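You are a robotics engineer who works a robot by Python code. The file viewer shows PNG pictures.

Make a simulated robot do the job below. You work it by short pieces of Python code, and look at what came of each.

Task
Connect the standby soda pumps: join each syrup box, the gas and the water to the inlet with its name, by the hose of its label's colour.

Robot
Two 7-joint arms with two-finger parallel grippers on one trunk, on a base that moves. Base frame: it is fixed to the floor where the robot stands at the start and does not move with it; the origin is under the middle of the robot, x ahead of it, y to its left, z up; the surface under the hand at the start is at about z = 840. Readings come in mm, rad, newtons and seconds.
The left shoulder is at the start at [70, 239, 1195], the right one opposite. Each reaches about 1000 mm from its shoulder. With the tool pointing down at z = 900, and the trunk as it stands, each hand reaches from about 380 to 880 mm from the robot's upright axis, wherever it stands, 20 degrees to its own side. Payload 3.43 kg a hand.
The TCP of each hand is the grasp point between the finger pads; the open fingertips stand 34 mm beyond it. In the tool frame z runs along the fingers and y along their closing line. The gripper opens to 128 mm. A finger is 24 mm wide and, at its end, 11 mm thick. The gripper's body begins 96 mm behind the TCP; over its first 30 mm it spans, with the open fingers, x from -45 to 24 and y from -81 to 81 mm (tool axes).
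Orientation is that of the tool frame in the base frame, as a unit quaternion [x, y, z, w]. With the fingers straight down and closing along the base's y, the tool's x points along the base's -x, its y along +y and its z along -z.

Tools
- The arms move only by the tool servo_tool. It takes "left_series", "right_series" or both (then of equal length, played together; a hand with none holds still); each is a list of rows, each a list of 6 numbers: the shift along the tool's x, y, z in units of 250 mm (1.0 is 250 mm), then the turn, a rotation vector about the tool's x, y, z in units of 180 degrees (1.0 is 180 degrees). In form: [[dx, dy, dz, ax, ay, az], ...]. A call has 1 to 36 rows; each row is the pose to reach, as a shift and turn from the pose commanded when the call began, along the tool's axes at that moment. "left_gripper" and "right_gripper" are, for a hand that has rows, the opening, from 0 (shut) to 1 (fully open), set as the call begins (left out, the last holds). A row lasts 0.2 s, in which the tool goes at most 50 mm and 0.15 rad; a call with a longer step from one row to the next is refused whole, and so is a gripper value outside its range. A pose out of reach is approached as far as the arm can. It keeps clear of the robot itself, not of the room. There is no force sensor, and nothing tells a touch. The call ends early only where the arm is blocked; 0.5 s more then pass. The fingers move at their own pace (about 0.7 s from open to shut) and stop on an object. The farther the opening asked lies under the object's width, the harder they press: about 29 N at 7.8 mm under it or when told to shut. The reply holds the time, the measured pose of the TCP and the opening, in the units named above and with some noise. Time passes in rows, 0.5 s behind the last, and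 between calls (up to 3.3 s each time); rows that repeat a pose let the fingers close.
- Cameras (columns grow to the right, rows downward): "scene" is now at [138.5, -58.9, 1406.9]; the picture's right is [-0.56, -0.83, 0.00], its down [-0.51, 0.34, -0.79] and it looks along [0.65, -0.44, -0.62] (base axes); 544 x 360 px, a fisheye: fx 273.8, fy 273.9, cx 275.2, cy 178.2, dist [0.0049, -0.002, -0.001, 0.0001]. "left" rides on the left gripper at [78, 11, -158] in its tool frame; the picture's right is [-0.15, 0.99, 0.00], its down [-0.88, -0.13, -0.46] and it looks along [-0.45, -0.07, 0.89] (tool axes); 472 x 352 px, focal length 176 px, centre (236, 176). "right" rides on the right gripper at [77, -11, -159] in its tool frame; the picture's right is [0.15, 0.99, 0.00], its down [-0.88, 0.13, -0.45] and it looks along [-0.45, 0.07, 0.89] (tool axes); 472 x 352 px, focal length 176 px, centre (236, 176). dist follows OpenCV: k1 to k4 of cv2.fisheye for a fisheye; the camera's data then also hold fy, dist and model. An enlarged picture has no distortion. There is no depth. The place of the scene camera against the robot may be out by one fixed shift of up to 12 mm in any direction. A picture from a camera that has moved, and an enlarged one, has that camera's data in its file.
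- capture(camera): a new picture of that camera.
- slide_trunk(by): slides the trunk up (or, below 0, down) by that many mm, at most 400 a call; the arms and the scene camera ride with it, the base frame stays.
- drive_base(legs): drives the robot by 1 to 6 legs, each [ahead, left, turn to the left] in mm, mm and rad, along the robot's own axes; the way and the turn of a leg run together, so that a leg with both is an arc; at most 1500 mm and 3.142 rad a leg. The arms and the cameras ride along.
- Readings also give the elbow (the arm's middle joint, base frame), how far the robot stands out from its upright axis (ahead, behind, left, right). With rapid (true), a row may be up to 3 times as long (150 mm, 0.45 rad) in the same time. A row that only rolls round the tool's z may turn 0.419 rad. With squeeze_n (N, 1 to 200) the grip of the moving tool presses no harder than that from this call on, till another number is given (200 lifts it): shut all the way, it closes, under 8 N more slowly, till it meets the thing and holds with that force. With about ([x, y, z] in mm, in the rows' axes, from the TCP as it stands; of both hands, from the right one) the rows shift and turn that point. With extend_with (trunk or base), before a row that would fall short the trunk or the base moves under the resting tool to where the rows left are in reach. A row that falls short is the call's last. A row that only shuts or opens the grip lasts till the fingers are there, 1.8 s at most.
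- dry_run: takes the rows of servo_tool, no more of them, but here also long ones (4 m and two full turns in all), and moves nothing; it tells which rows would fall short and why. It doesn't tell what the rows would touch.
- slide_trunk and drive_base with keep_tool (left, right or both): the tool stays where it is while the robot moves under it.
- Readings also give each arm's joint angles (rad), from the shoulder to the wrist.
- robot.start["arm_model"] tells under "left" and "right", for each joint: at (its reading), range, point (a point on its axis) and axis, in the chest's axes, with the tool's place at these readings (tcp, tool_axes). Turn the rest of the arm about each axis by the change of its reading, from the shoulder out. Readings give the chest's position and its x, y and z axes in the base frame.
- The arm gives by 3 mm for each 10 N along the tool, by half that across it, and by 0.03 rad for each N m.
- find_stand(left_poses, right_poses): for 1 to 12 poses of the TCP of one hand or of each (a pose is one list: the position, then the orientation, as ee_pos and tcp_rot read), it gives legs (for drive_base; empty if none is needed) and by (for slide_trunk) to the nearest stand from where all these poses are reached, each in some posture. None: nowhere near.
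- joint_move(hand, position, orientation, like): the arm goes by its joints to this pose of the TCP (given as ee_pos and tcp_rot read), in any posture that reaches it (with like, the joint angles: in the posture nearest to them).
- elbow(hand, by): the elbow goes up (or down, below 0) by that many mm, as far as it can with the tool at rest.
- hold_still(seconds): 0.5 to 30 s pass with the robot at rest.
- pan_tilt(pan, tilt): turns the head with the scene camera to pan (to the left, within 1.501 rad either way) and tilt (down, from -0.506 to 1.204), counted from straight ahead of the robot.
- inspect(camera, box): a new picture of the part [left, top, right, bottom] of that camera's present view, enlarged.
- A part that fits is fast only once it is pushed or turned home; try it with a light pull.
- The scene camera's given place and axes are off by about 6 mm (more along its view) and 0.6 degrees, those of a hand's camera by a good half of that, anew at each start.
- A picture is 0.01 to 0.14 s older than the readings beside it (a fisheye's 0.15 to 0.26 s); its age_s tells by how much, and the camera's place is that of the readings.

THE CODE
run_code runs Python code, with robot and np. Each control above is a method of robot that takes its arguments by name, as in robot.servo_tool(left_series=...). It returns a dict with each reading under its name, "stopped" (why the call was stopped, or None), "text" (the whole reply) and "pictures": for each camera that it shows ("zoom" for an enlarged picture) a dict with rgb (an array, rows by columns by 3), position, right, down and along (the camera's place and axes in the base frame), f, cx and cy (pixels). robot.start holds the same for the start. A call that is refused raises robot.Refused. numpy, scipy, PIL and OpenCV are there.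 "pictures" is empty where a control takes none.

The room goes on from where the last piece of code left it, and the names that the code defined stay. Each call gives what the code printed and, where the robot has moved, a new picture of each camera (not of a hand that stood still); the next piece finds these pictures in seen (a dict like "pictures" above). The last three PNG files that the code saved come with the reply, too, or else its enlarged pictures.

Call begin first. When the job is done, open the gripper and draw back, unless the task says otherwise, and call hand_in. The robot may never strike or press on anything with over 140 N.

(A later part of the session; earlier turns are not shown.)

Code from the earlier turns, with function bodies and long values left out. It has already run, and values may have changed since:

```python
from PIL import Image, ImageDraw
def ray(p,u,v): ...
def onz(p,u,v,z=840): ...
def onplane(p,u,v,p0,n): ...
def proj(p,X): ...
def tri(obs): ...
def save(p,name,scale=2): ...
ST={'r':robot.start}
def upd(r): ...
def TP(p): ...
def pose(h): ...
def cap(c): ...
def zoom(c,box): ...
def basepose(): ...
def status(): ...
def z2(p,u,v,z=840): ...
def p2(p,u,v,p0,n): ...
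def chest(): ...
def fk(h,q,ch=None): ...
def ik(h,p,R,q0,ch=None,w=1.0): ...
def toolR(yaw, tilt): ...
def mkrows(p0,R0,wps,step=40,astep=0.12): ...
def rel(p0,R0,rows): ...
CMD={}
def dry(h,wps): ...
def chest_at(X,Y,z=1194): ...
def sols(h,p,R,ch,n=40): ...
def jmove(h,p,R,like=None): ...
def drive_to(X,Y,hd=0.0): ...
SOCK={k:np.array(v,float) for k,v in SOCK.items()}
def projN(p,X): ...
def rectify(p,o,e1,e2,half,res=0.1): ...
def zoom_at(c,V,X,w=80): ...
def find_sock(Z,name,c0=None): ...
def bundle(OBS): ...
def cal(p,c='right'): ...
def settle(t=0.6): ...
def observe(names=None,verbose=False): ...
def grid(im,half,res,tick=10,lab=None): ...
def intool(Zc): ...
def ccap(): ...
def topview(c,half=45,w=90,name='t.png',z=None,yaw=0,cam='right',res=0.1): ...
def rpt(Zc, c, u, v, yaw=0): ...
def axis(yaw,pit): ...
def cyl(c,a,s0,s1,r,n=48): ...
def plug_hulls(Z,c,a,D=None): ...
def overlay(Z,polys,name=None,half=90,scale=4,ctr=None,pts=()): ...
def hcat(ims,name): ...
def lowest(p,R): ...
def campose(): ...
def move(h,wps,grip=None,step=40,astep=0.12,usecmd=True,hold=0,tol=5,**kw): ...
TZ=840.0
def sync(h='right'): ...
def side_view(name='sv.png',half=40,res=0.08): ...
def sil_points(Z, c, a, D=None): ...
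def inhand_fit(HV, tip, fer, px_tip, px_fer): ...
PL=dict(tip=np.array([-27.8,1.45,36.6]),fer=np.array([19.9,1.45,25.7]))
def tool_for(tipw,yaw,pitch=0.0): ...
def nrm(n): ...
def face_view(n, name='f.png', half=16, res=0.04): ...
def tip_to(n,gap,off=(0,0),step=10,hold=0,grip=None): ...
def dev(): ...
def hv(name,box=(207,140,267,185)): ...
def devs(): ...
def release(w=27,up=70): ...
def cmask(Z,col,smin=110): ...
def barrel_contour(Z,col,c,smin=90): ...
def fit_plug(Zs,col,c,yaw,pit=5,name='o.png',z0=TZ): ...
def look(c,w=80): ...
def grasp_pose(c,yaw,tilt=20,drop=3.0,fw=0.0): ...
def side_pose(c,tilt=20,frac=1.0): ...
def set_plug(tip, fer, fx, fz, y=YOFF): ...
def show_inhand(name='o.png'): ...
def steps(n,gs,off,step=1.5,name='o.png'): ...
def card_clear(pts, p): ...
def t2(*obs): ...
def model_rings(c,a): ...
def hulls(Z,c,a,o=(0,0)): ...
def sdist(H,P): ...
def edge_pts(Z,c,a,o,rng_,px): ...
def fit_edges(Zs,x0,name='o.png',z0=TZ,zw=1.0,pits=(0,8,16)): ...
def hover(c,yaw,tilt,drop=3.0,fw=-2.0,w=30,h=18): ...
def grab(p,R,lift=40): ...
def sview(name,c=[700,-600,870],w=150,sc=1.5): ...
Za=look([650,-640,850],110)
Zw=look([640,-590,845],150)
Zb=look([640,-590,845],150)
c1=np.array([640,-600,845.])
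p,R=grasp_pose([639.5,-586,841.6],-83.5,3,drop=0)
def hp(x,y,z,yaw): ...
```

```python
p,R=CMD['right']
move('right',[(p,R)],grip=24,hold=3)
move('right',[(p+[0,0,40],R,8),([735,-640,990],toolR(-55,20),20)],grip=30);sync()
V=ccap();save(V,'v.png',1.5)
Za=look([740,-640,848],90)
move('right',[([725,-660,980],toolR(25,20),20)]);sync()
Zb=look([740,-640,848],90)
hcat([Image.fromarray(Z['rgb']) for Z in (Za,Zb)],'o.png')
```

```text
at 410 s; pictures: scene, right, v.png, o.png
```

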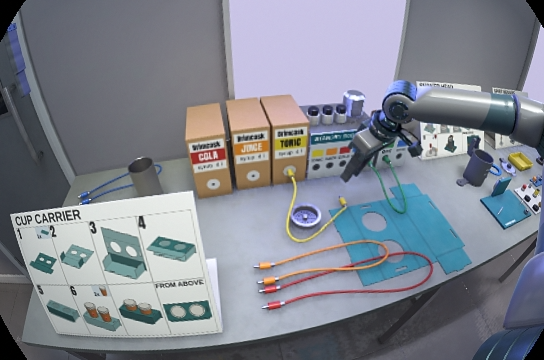

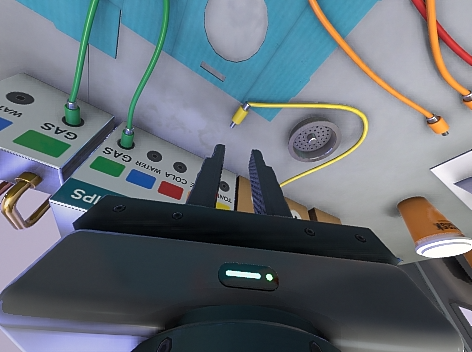

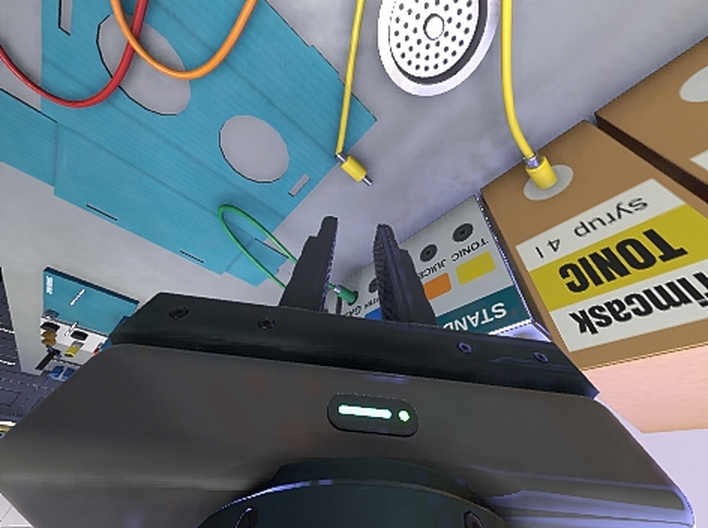

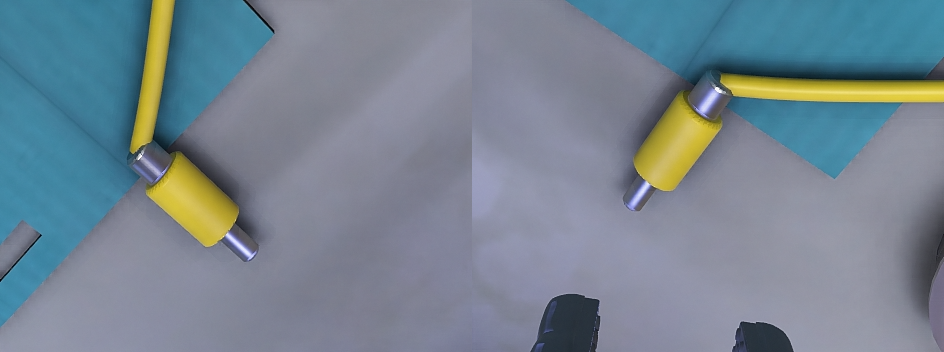

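```python
def guess(Z,tip,fer,z=849):
    a=onz(Z,*tip,z);b=onz(Z,*fer,z);d=a-b;return np.r_[b+d*0.465,np.degrees(np.arctan2(d[1],d[0])),0]
x0=guess(Za,(250,253),(138,155));print(x0)
x=fit_edges([Za,Zb],x0,name='fit.png')
p,R=hover(x[:3],x[3],20+max(x[4],0),drop=x[2]-(841.1+12*np.sin(np.radians(20+max(x[4],0)))),fw=-2.5)
```

```text
[ 735.9  -654.84  849.      1.2     0.  ]
plug [ 735.13 -654.48  849.09    0.06    0.35    0.74    0.29   -0.66    0.2 ] cost 0.108
lowest 841.1
dev [-0.25 -0.38  1.44]
at 415 s; pictures: scene, right, fit.png, t.png
```

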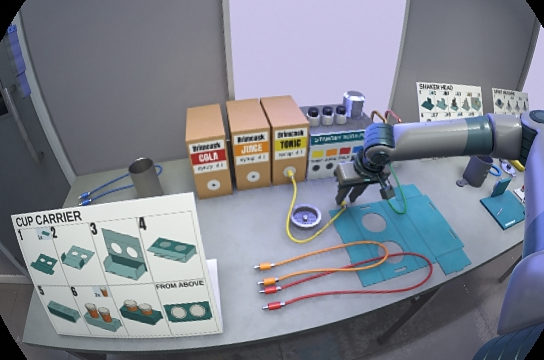

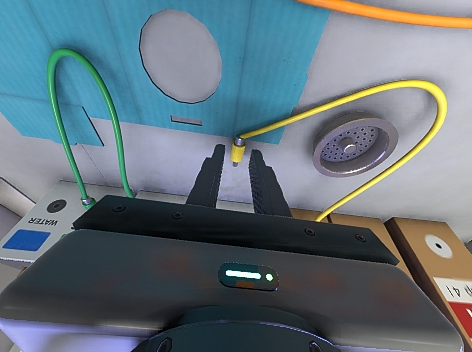

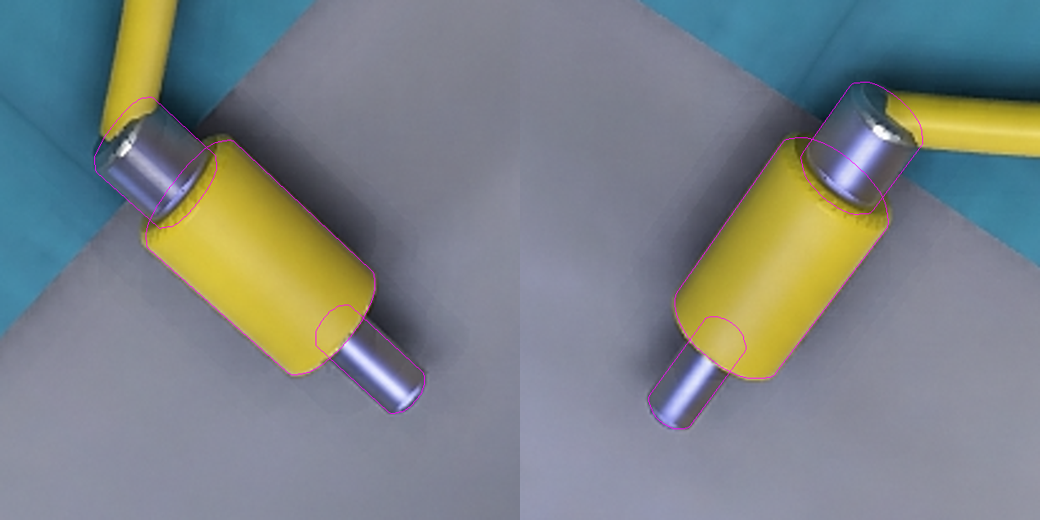

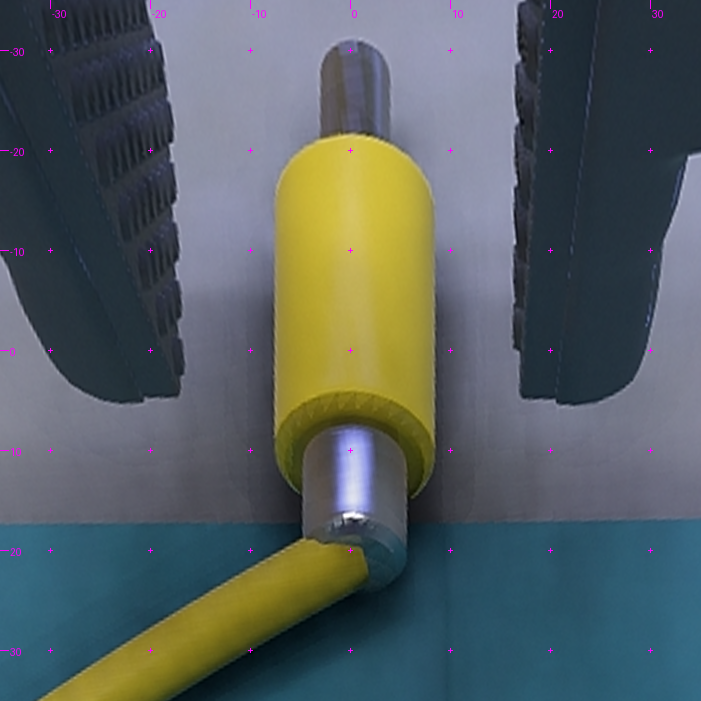

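```python
grab(p+[0.8,0,0.5],R,50)
pc,Rc=CMD['right']
p,R=side_pose([690,-560,1080]);wp=[(pc+[-10,30,70],Rc,15),(p,R,15)]
print(dry('right',wp))
move('right',wp,astep=0.08)
SV,I=side_view();print(SV['position'])
```

```text
dev [-0.25 -0.38  1.44] [ 0.16 -0.34  0.63]
width 14.9
every row is in reach
[ -1.7  584.11  30.22]
at 425 s; pictures: scene, right, h1.png, sv.png
```

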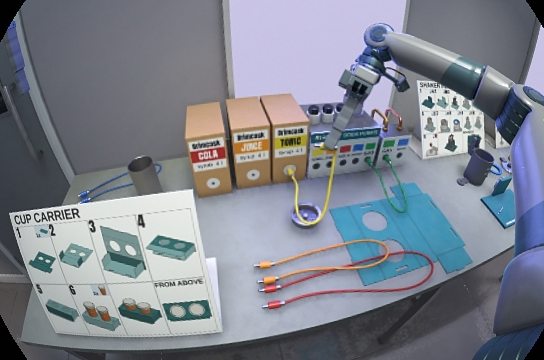

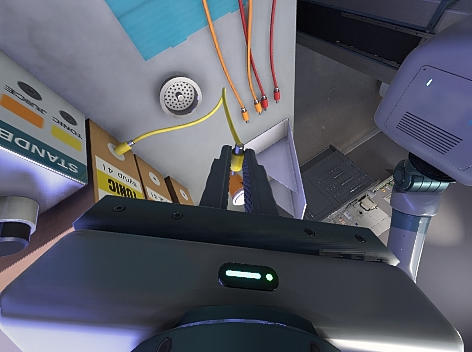

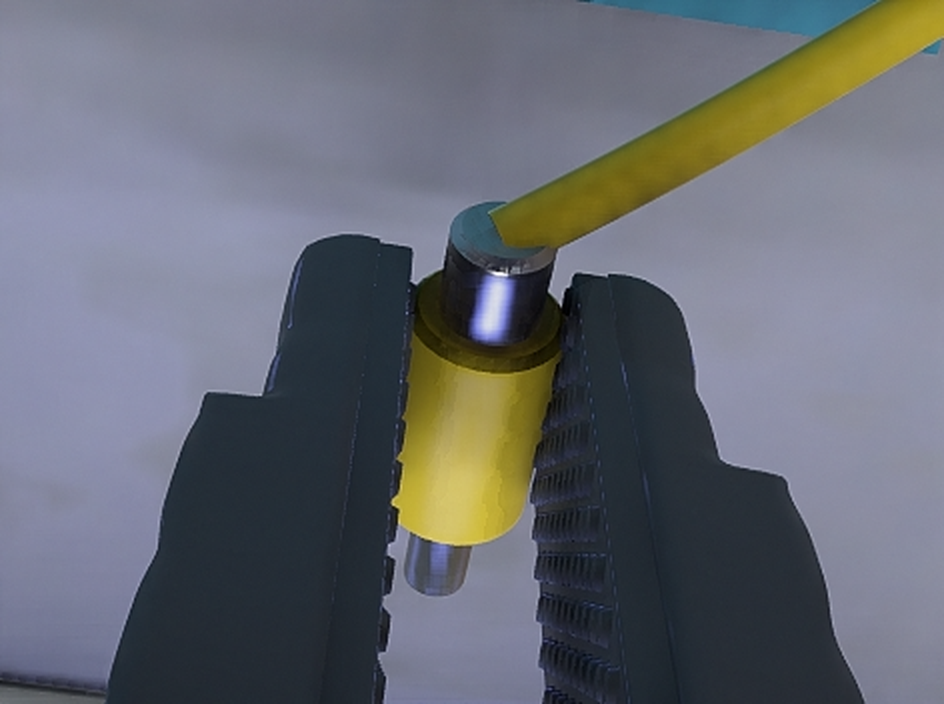

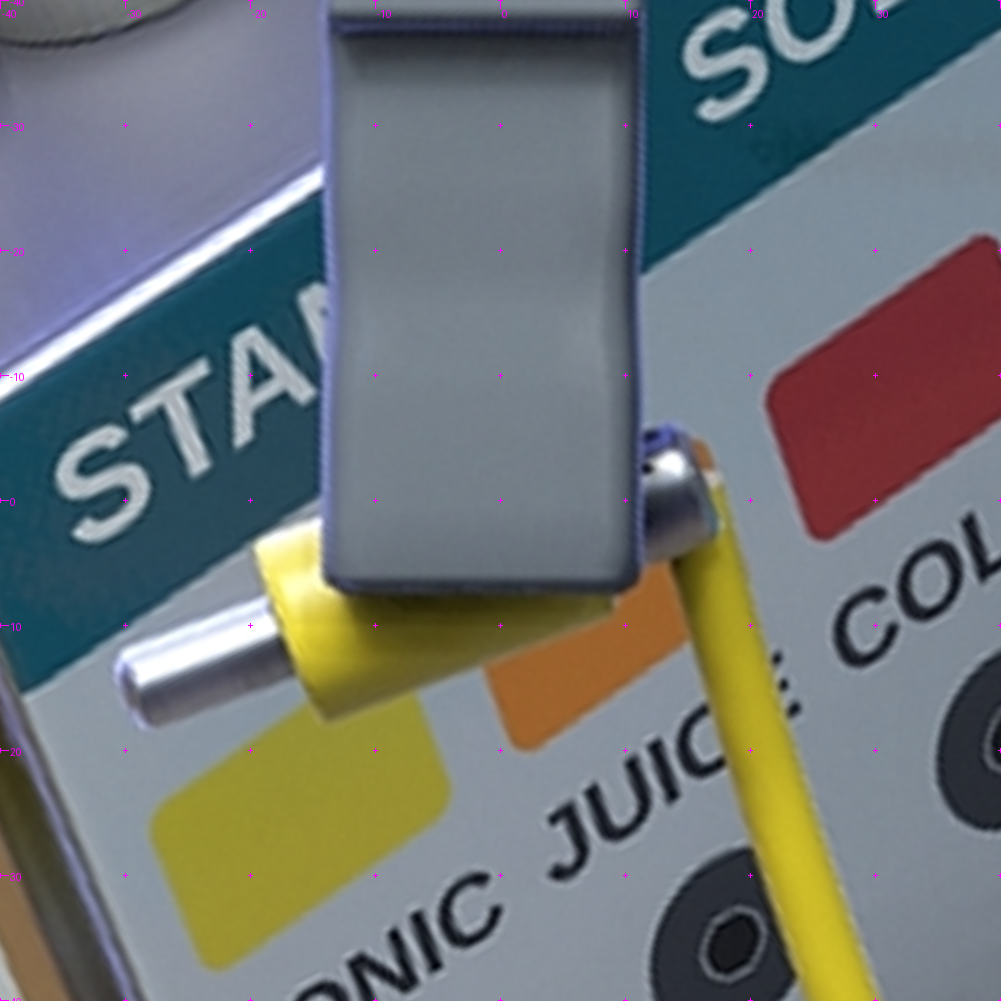

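```python
set_plug((-29.9,15.3),(16.3,-1.7),-1.45,7.7)
def approach(n):
    tip_to(n,40,step=10);sync();tip_to(n,19);sync();tip_to(n,18);settle()
    I1=show_inhand(None);Z,im,I2=face_view(n,None,half=16,res=0.04);print('dev',dev());hcat([I1,I2],'o.png')
p,R=tool_for([780,-612,960],1)
move('right',[(p,R,12)],astep=0.08)
approach('tonic')
```

```text
len 49.2284470606173 tilt 20.201867546562276 {'tip': array([-28.45,   1.45,  41.7 ]), 'fer': array([17.75,  1.45, 24.7 ])}
face ahead of finger corner 4.597056746539362
tip rel: gap 18.00 right -0.00 down 0.00
dev [-0.86 -0.88  0.14]
at 435 s; pictures: scene, right, o.png
```

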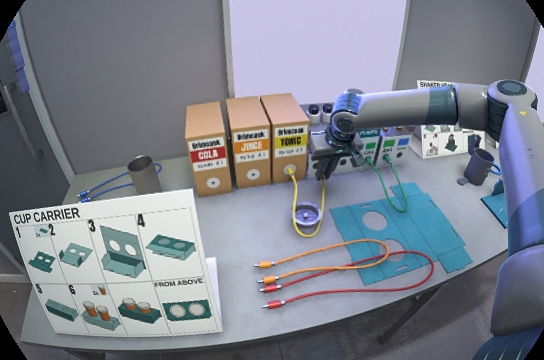

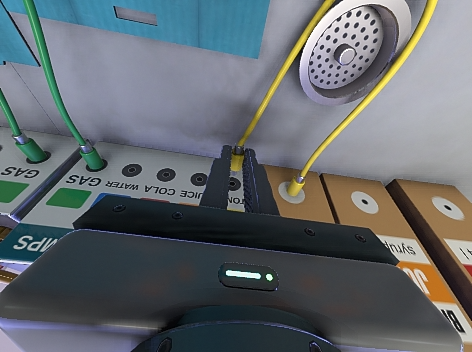

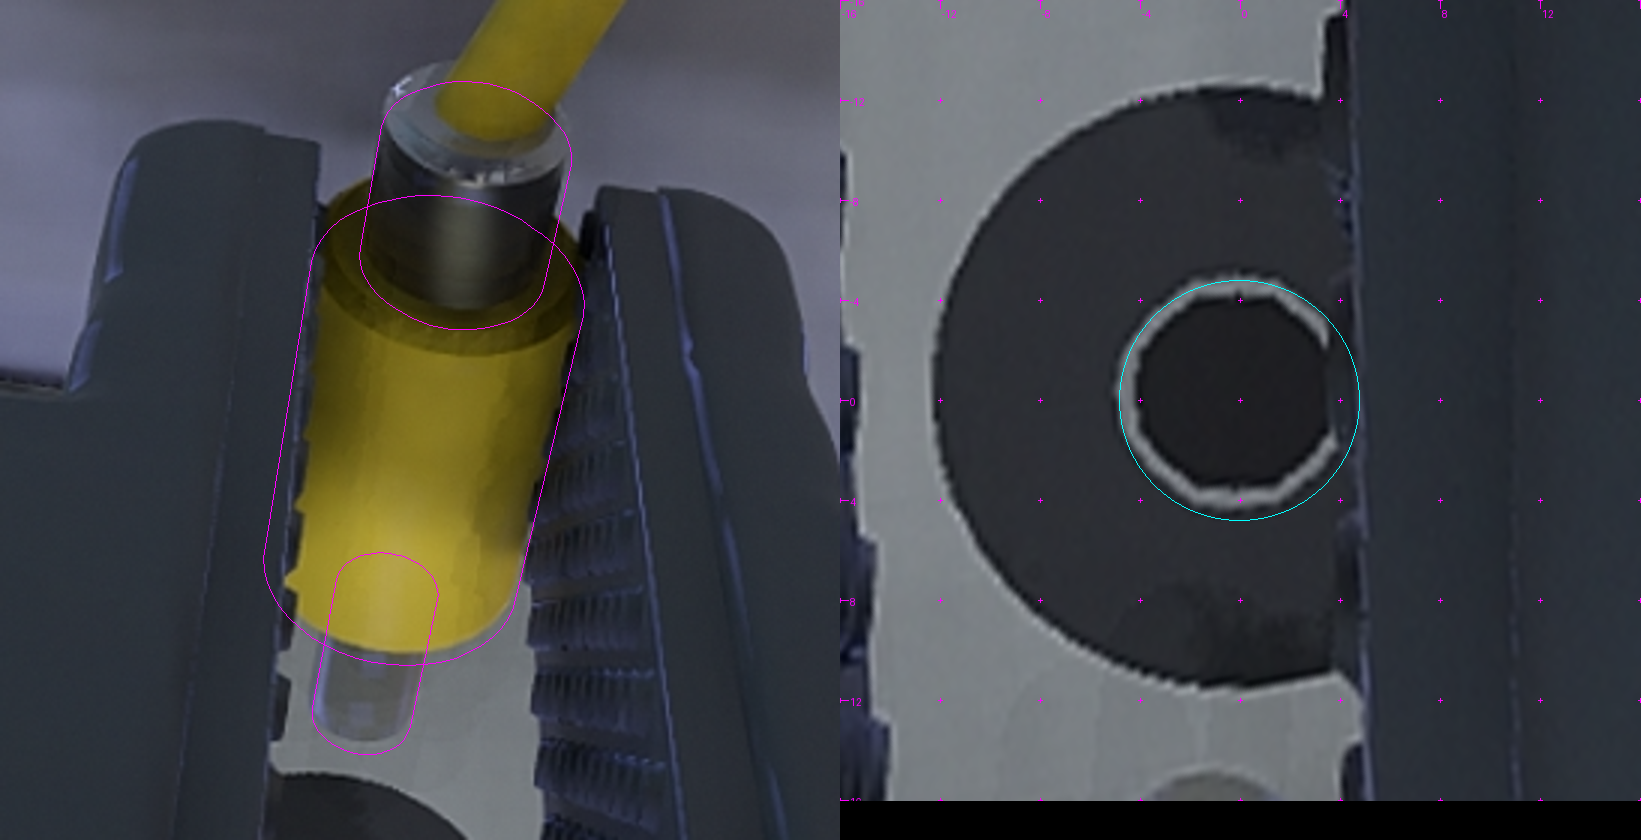

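```python
off=(-0.2,-1.3)
steps('tonic',[2,-2,-5],off)
```

```text
2 dev [ 0.8  -0.93  0.15] depth -1.2 14.9
-2 dev [-0.55 -0.45  0.91] depth 1.5 14.9
-5 dev [-1.68 -0.21 -0.26] depth 3.3 14.9
at 440 s; pictures: scene, right, o.png
```

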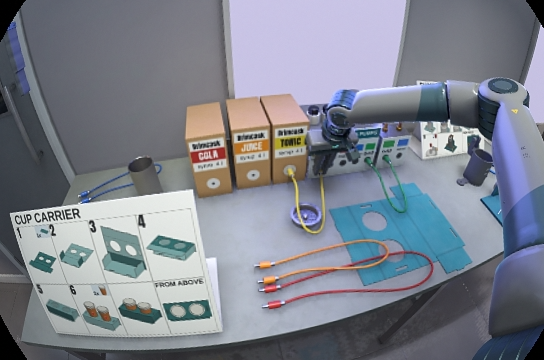

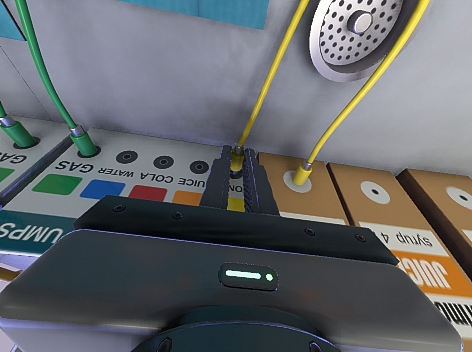

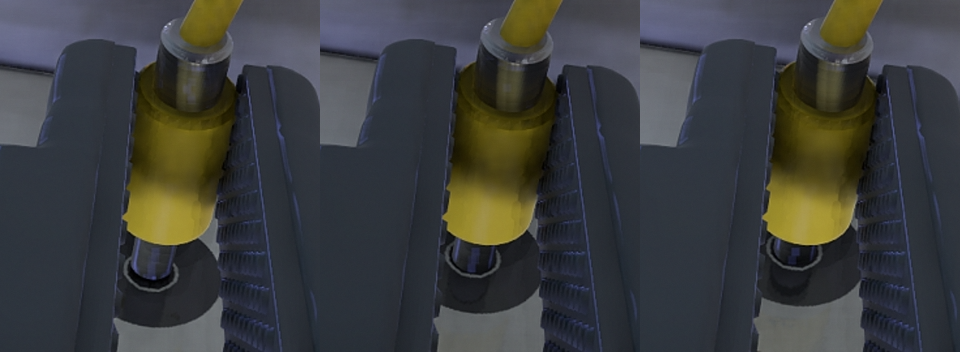

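```python
def steps(n,gs,off,step=1.5,name='o.png',lim=6.0):
    ims=[]
    for g in gs:
        tip_to(n,g,off,step=step if g<1 else 4);settle(0.5);d=dev()
        print(g,'dev',d,'depth %.1f'%(-g+d[0]),ST['r']['right_gripper_width']);ims.append(Image.fromarray(zoom('right',[207,140,267,185])['rgb']).crop((60,0,380,352)))
        if d[0]<-lim: print('too much resistance');break
    hcat(ims,name)
steps('tonic',[-8,-11,-13.5,-16,-18],off,step=1.2)
```

```text
-8 dev [-0.99 -0.16  0.13] depth 7.0 14.9
-11 dev [-2.19 -0.27 -0.35] depth 8.8 14.9
-13.5 dev [-3.68 -0.24  0.72] depth 9.8 14.9
-16 dev [-3.11  0.2  -0.02] depth 12.9 14.9
-18 dev [-4.77  0.23  0.07] depth 13.2 14.9
at 447 s; pictures: scene, right, o.png
```

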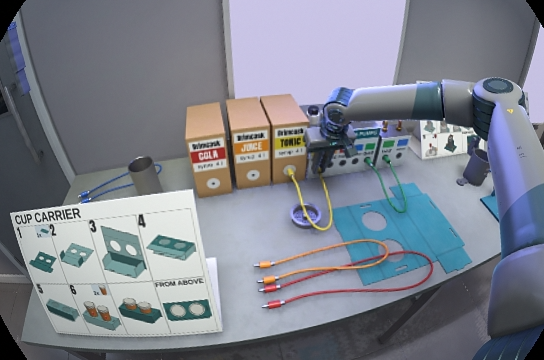

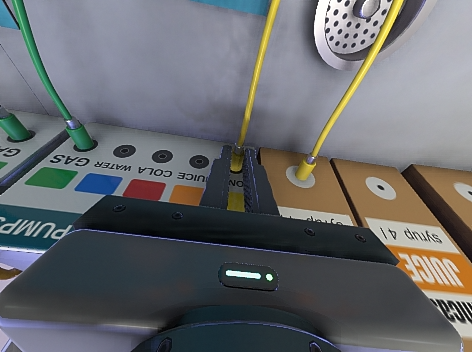

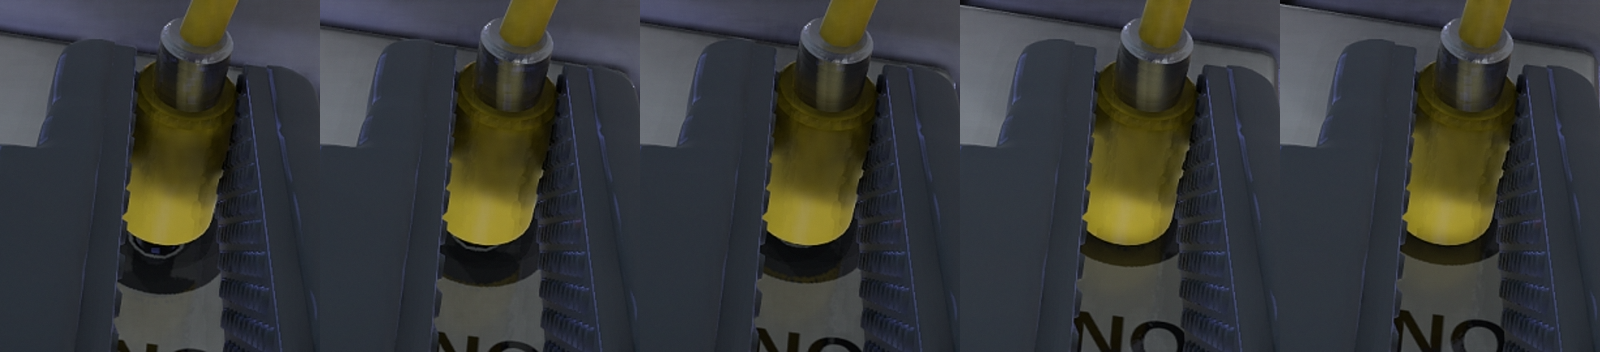

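```python
steps('tonic',[-11.3,-13.2],off,step=1.5)
release();sync()
Z=look(SOCK['tonic']+[-15,0,0]);save(Z,'h0.png',1.2)
co=np.array([580,-396,849.])
move('right',[([720,-540,1030],toolR(10,18),25),([610,-410,990],toolR(20,10),20)],grip=30);sync()
Za=look(co,80);Zw=look([535,-400,849],170)
move('right',[([585,-420,980],toolR(90,20),20)]);sync()
Zb=look(co,80)
x=fit_edges([Za,Zb],np.r_[co,90,0],name='fit.png')
save(Zw,'w.png',1.5);status()
```

```text
-11.3 dev [ 1.66 -0.49 -0.29] depth 13.0 14.9
-13.2 dev [-0.24 -0.17  0.72] depth 13.0 14.9
plug [ 581.15 -394.48  848.21   89.84    8.03    0.38   -1.8     0.31    0.74] cost 0.176
left [ 653.81   71.43 1340.6 ] x [-1.0, 0.013, -0.0] z [0.0, -0.002, -1.0] w 127.9 q [2.485, 0.806, -1.986, 1.339, -1.035, 1.974, -2.637] elb [ 373.32  196.53 1430.9 ]
right [ 581.62 -419.58  982.2 ] x [-0.004, -0.938, -0.347] z [-0.005, 0.347, -0.938] w 29.6 q [1.868, 0.696, -1.895, 2.171, 1.752, -0.986, -0.18] elb [ 498.39 -822.26 1278.7 ]
base [91.372, -331.589, -0.003] chest z 1187.3 t 460.9
at 461 s; pictures: scene, right, h0.png, fit.png, w.png
```

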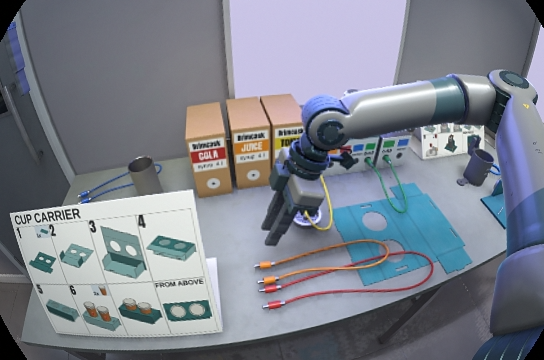

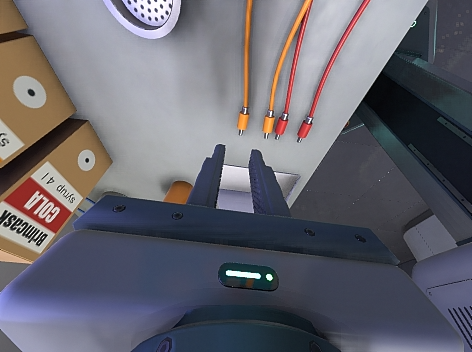

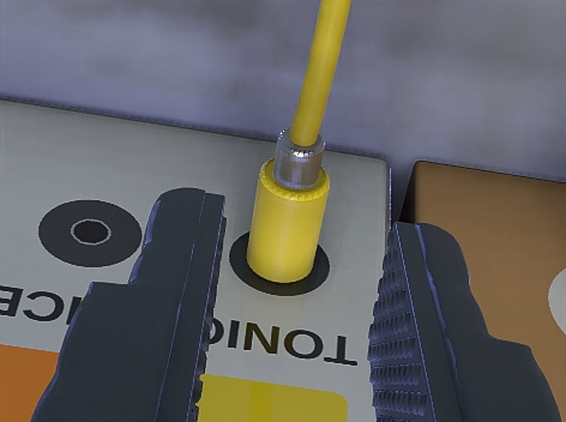

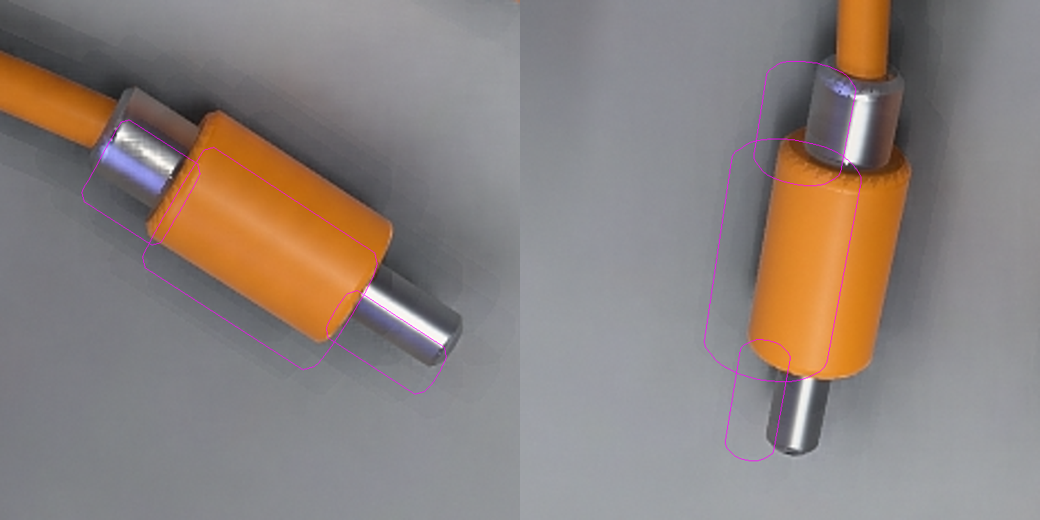

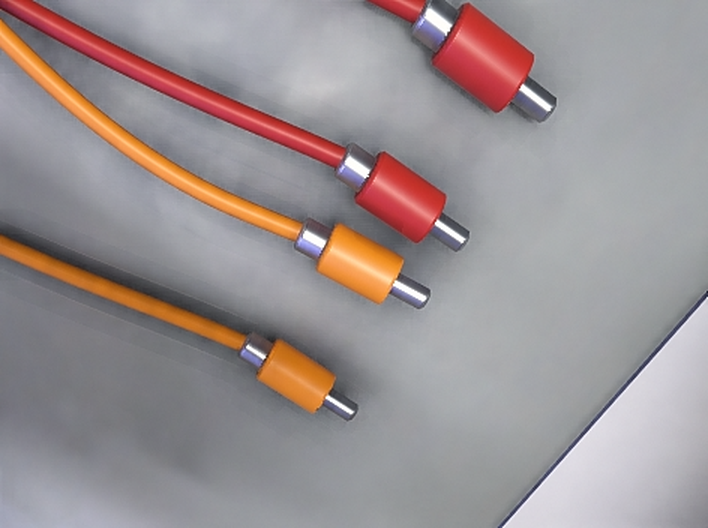

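```python
def locate(Zs,col,c,yaw,z0=TZ):
    x=fit_plug(Zs,col,c,yaw,name='fit.png',z0=z0);x[2]=z0+9
    return fit_edges(Zs,x,name='fit.png',z0=z0)
def hover_x(x,rel=20,z0=TZ,fw=-2.0,**kw):
    t=rel+max(x[4],0)
    return hover(x[:3],x[3],t,drop=x[2]-(z0+1.0+12*np.sin(np.radians(t))),fw=fw,**kw)
x=locate([Za,Zb],'orange',np.array([575,-395,849.]),90)
p,R=hover_x(x,rel=19);status()
```

```text
plug [ 575.21 -396.55  851.84   88.63  -10.4 ] rms 0.27
plug [ 575.13 -397.68  851.22   89.84    5.92    0.95    0.64   -0.44    0.42] cost 0.084
lowest 841.0
dev [ 0.91  0.58 -0.44]
left [ 655.04   71.89 1340.7 ] x [-1.0, 0.013, -0.0] z [0.0, -0.002, -1.0] w 127.9 q [2.487, 0.805, -1.986, 1.333, -1.033, 1.977, -2.641] elb [ 371.09  197.9  1430.6 ]
right [ 576.48 -413.61  894.3 ] x [-0.004, -0.907, -0.42] z [0.0, 0.42, -0.907] w 29.6 q [1.707, 0.709, -1.977, 2.176, 1.536, -0.819, -0.141] elb [ 505.31 -827.45 1220.6 ]
base [91.372, -331.589, -0.003] chest z 1185.2 t 465.0
at 465 s; pictures: scene, right, fit.png, t.png
```

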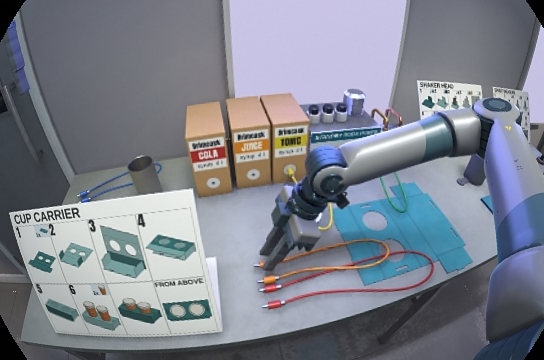

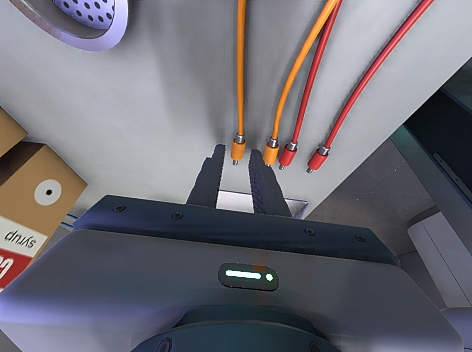

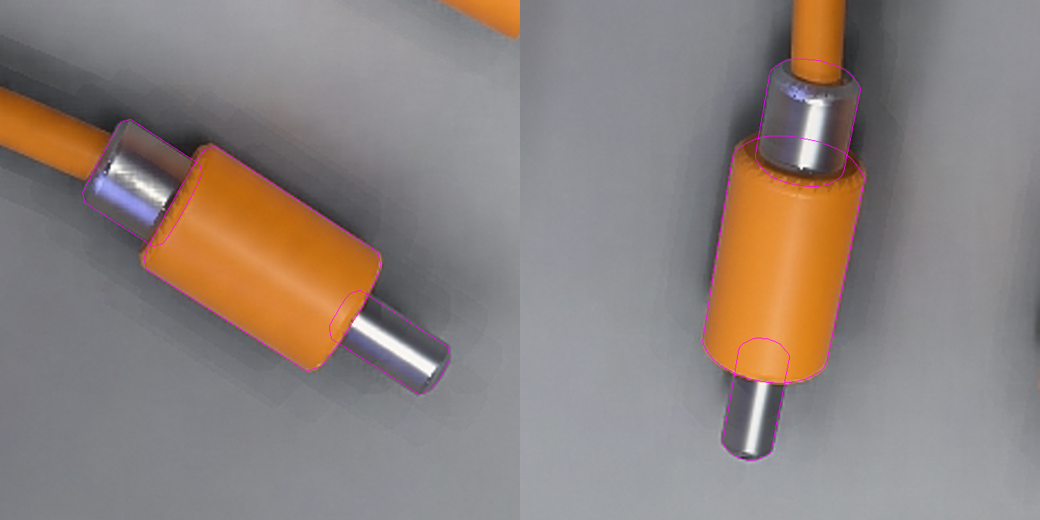

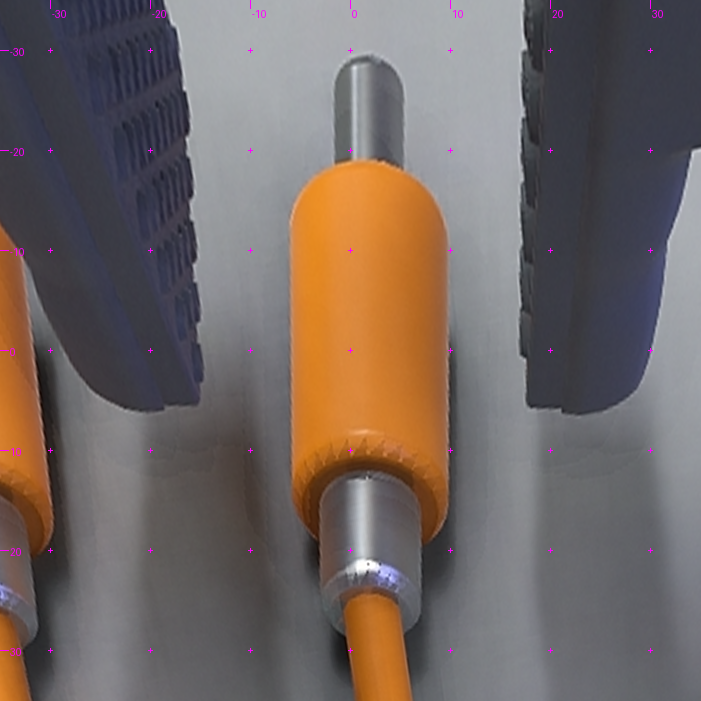

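```python
grab(p+[1.0,0.5,0],R,60)
pc,Rc=CMD['right']
p,R=side_pose([610,-470,1090]);wp=[(pc+[10,-20,70],Rc,15),(p,R,15)]
print(dry('right',wp))
move('right',wp,astep=0.08)
SV,I=side_view();print(SV['position'])
```

```text
dev [ 0.91  0.58 -0.44] [-0.73  1.42 -0.18]
width 14.7
every row is in reach
[  3.64 491.9   32.11]
at 475 s; pictures: scene, right, h1.png, sv.png
```

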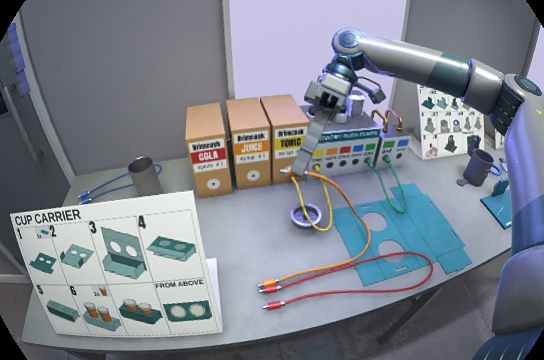

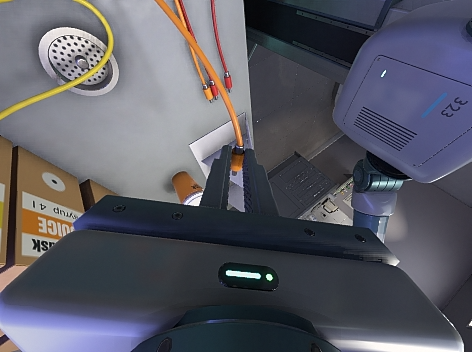

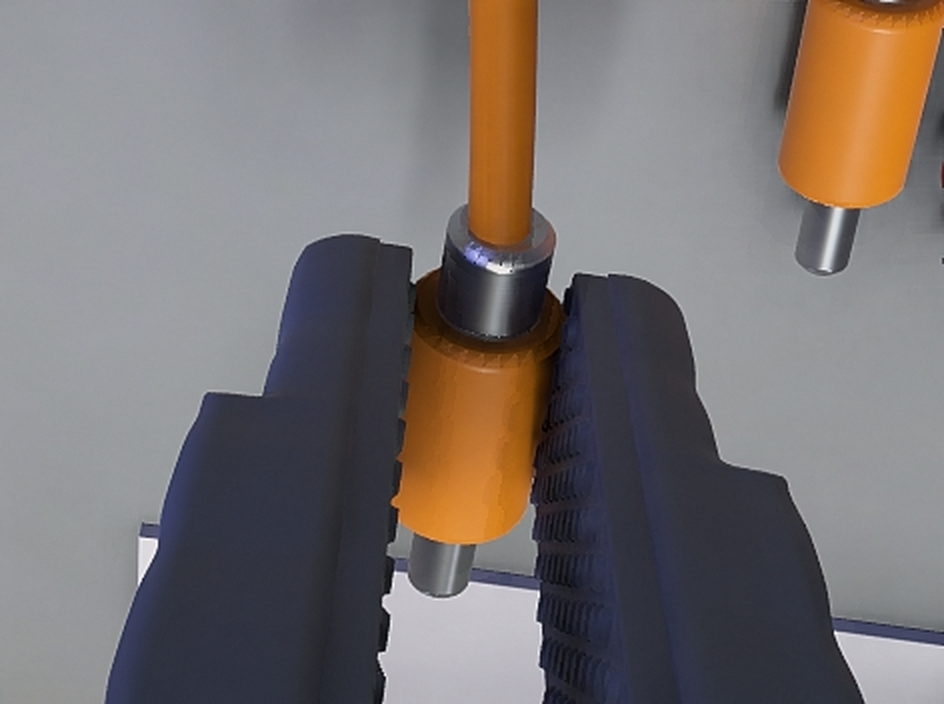

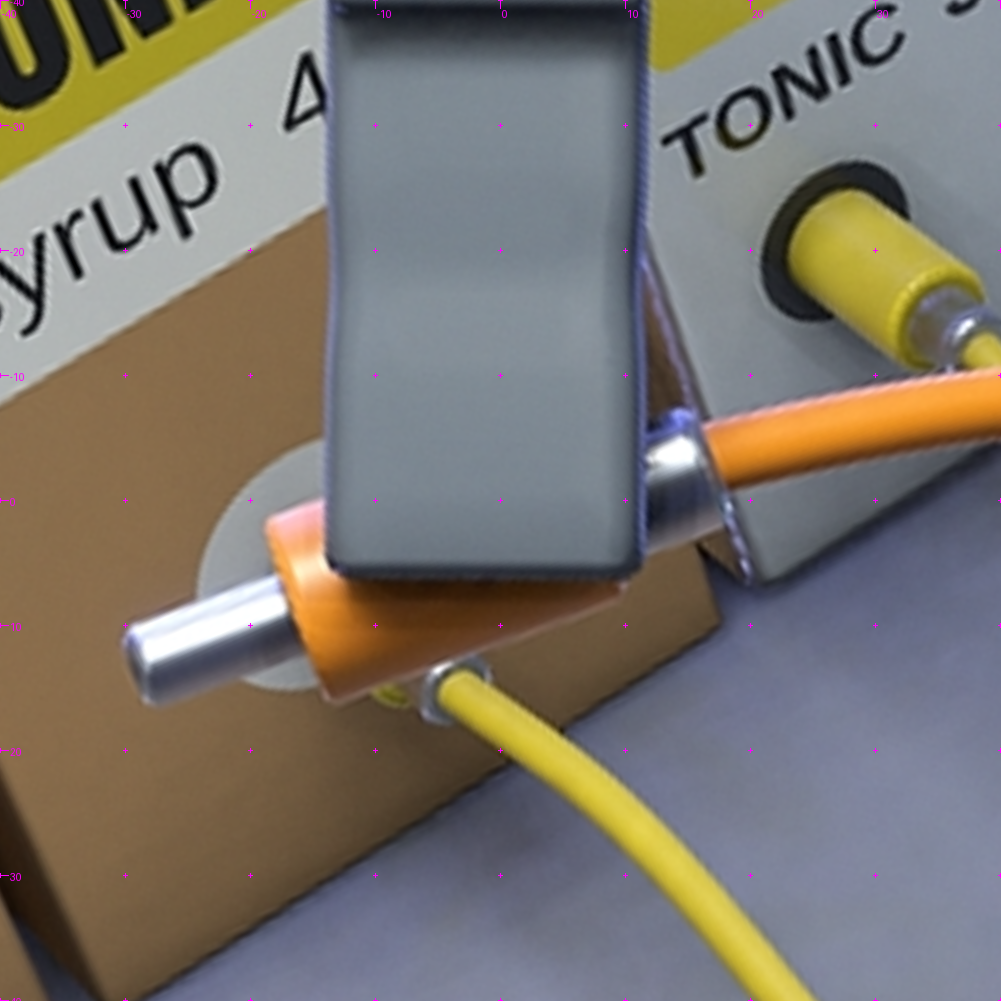

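```python
set_plug((-29.3,13.4),(16.8,-3.0),-1.2,6.5);PL['tip'][1]=2.0
p1,R1=tool_for([700,-640,1040],20);p,R=tool_for([790,-660,960],1)
move('right',[(p1,R1,15),(p,R,12)],astep=0.08)
approach('juice')
sview('s1.png',[650,-600,850],200)
```

```text
len 48.93025648818939 tilt 19.582932973027084 {'tip': array([-28.1 ,   1.45,  41.  ]), 'fer': array([18.  ,  1.45, 24.6 ])}
face ahead of finger corner 4.014929646993821
tip rel: gap 18.00 right -0.00 down 0.00
dev [ 0.67  0.53 -1.88]
at 487 s; pictures: scene, right, o.png, s1.png
```

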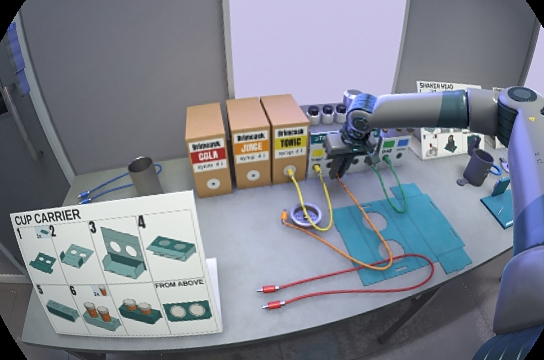

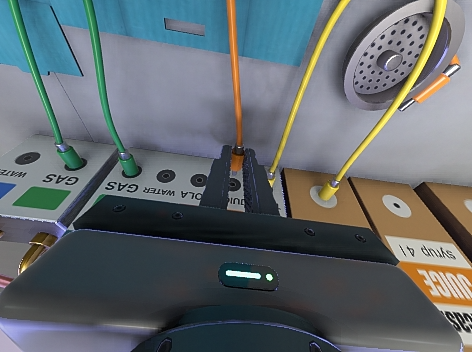

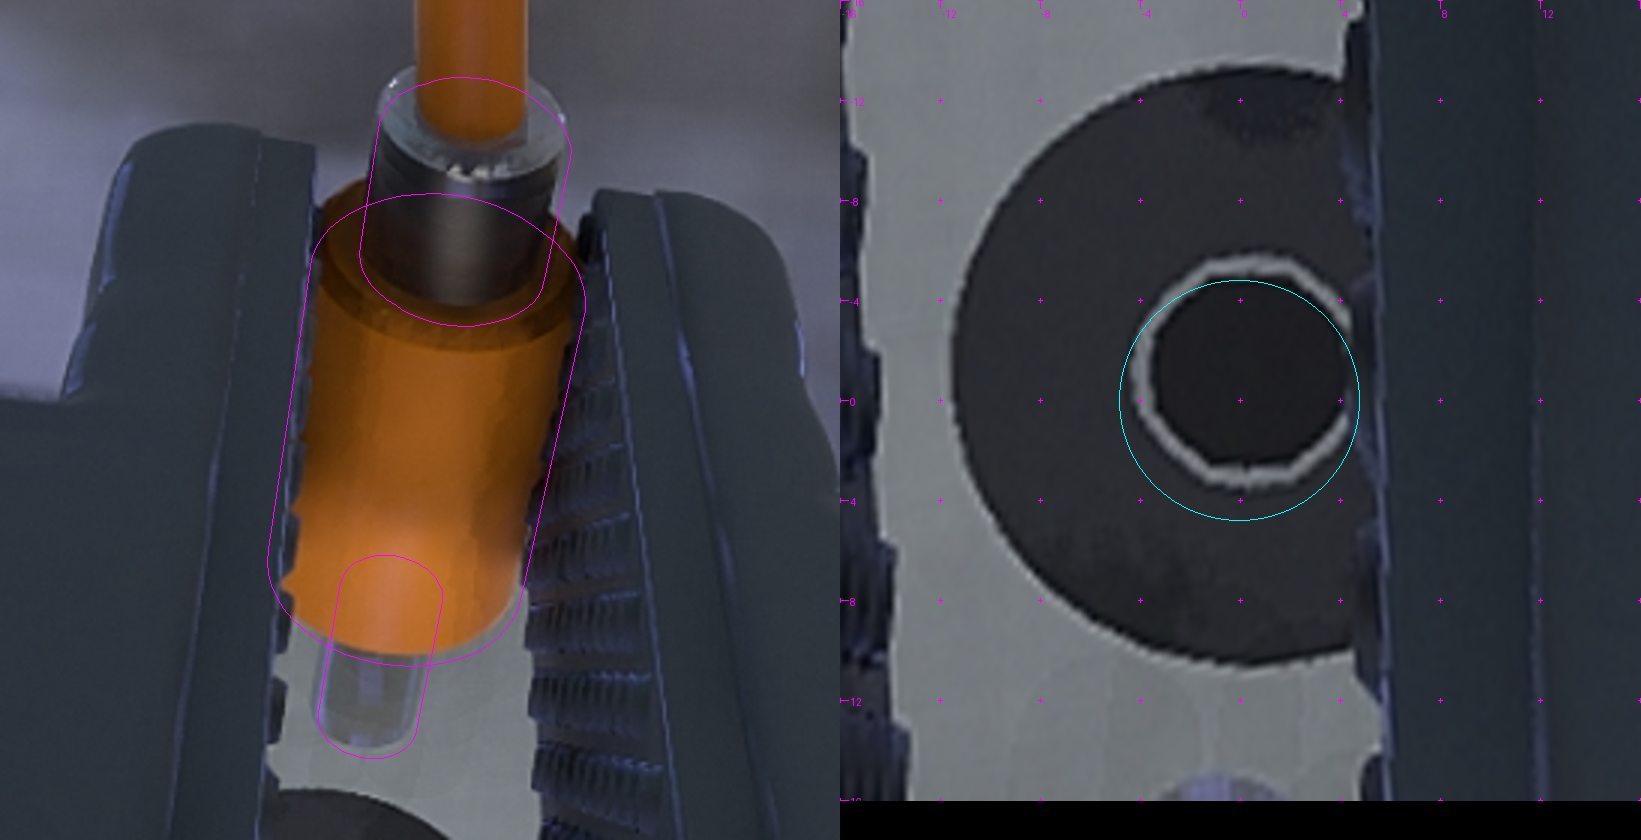

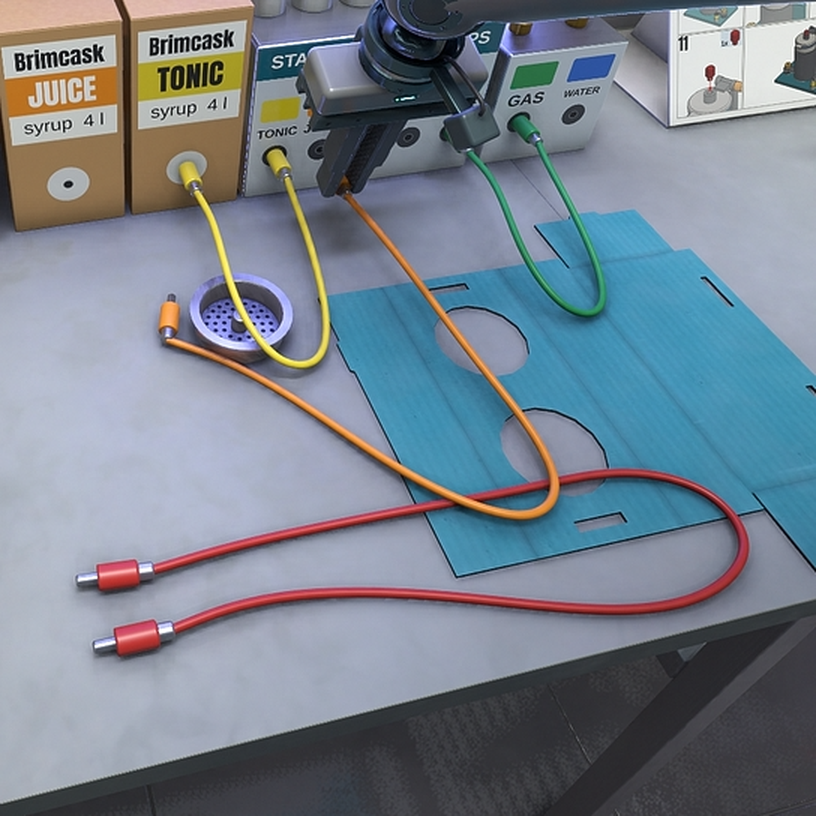

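```python
off=(0.25,-2.1)
steps('juice',[2,-2,-5],off)
```

```text
2 dev [ 0.45 -0.07 -0.11] depth -1.5 14.7
-2 dev [-0.53  0.16 -0.03] depth 1.5 14.7
-5 dev [-1.53  0.95 -0.9 ] depth 3.5 14.7
at 492 s; pictures: scene, right, o.png
```

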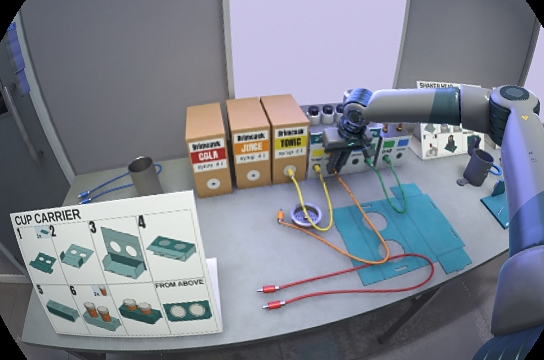

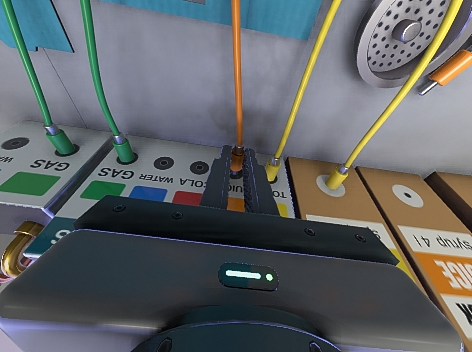

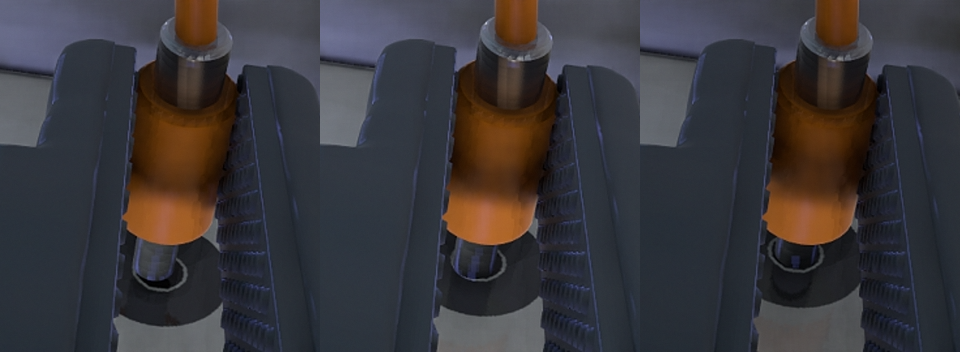

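```python
off=(-0.3,-1.8)
steps('juice',[-8,-11,-13.5,-16,-18,-11.3,-13.2],off,step=1.2)
```

```text
-8 dev [-1.49  0.2  -0.6 ] depth 6.5 14.7
-11 dev [-2.88 -0.38  0.3 ] depth 8.1 14.7
-13.5 dev [-4.35 -0.49  0.7 ] depth 9.2 14.7
-16 dev [-2.83  0.57 -0.15] depth 13.2 14.7
-18 dev [-3.57  0.27  0.22] depth 14.4 14.7
-11.3 dev [ 1.78  0.53 -1.13] depth 13.1 14.7
-13.2 dev [-0.09  0.44 -1.07] depth 13.1 14.7
at 502 s; pictures: scene, right
```

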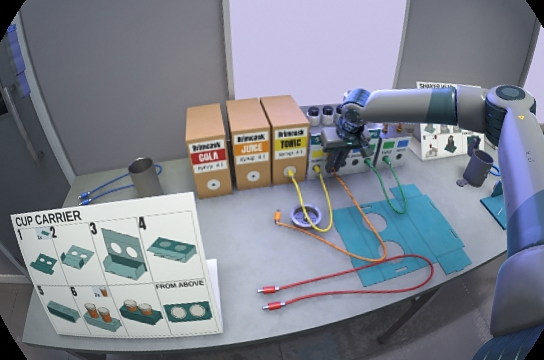

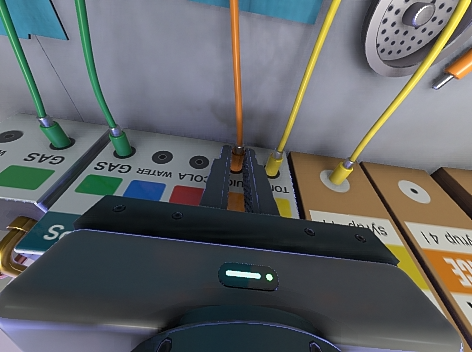

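```python
release(w=25);sync()
Z=look(SOCK['juice']+[-15,0,0]);save(Z,'h0.png',1.2)
c=onz(cap('scene'),279,215,849);print(c)
move('right',[([740,-560,1010],toolR(20,18),20),([c[0]-10,c[1]-25,990],toolR(45,20),20)],grip=30);sync()
Za=look(c,80)
move('right',[([c[0]-10,c[1]+15,980],toolR(-35,20),20)]);sync()
Zb=look(c,80);Zw=look(c,200);save(Zw,'w.png',1.5)
x=locate([Za,Zb],'orange',c,-15)
```

```text
[ 729.28 -461.65  849.  ]
plug [ 724.42 -457.14  845.96  -16.74   -1.54] rms 0.48
plug [ 723.65 -457.82  847.67  -17.84    0.49    0.32   -0.7     1.45    0.07] cost 0.127
at 513 s; pictures: scene, right, h0.png, w.png, fit.png
```

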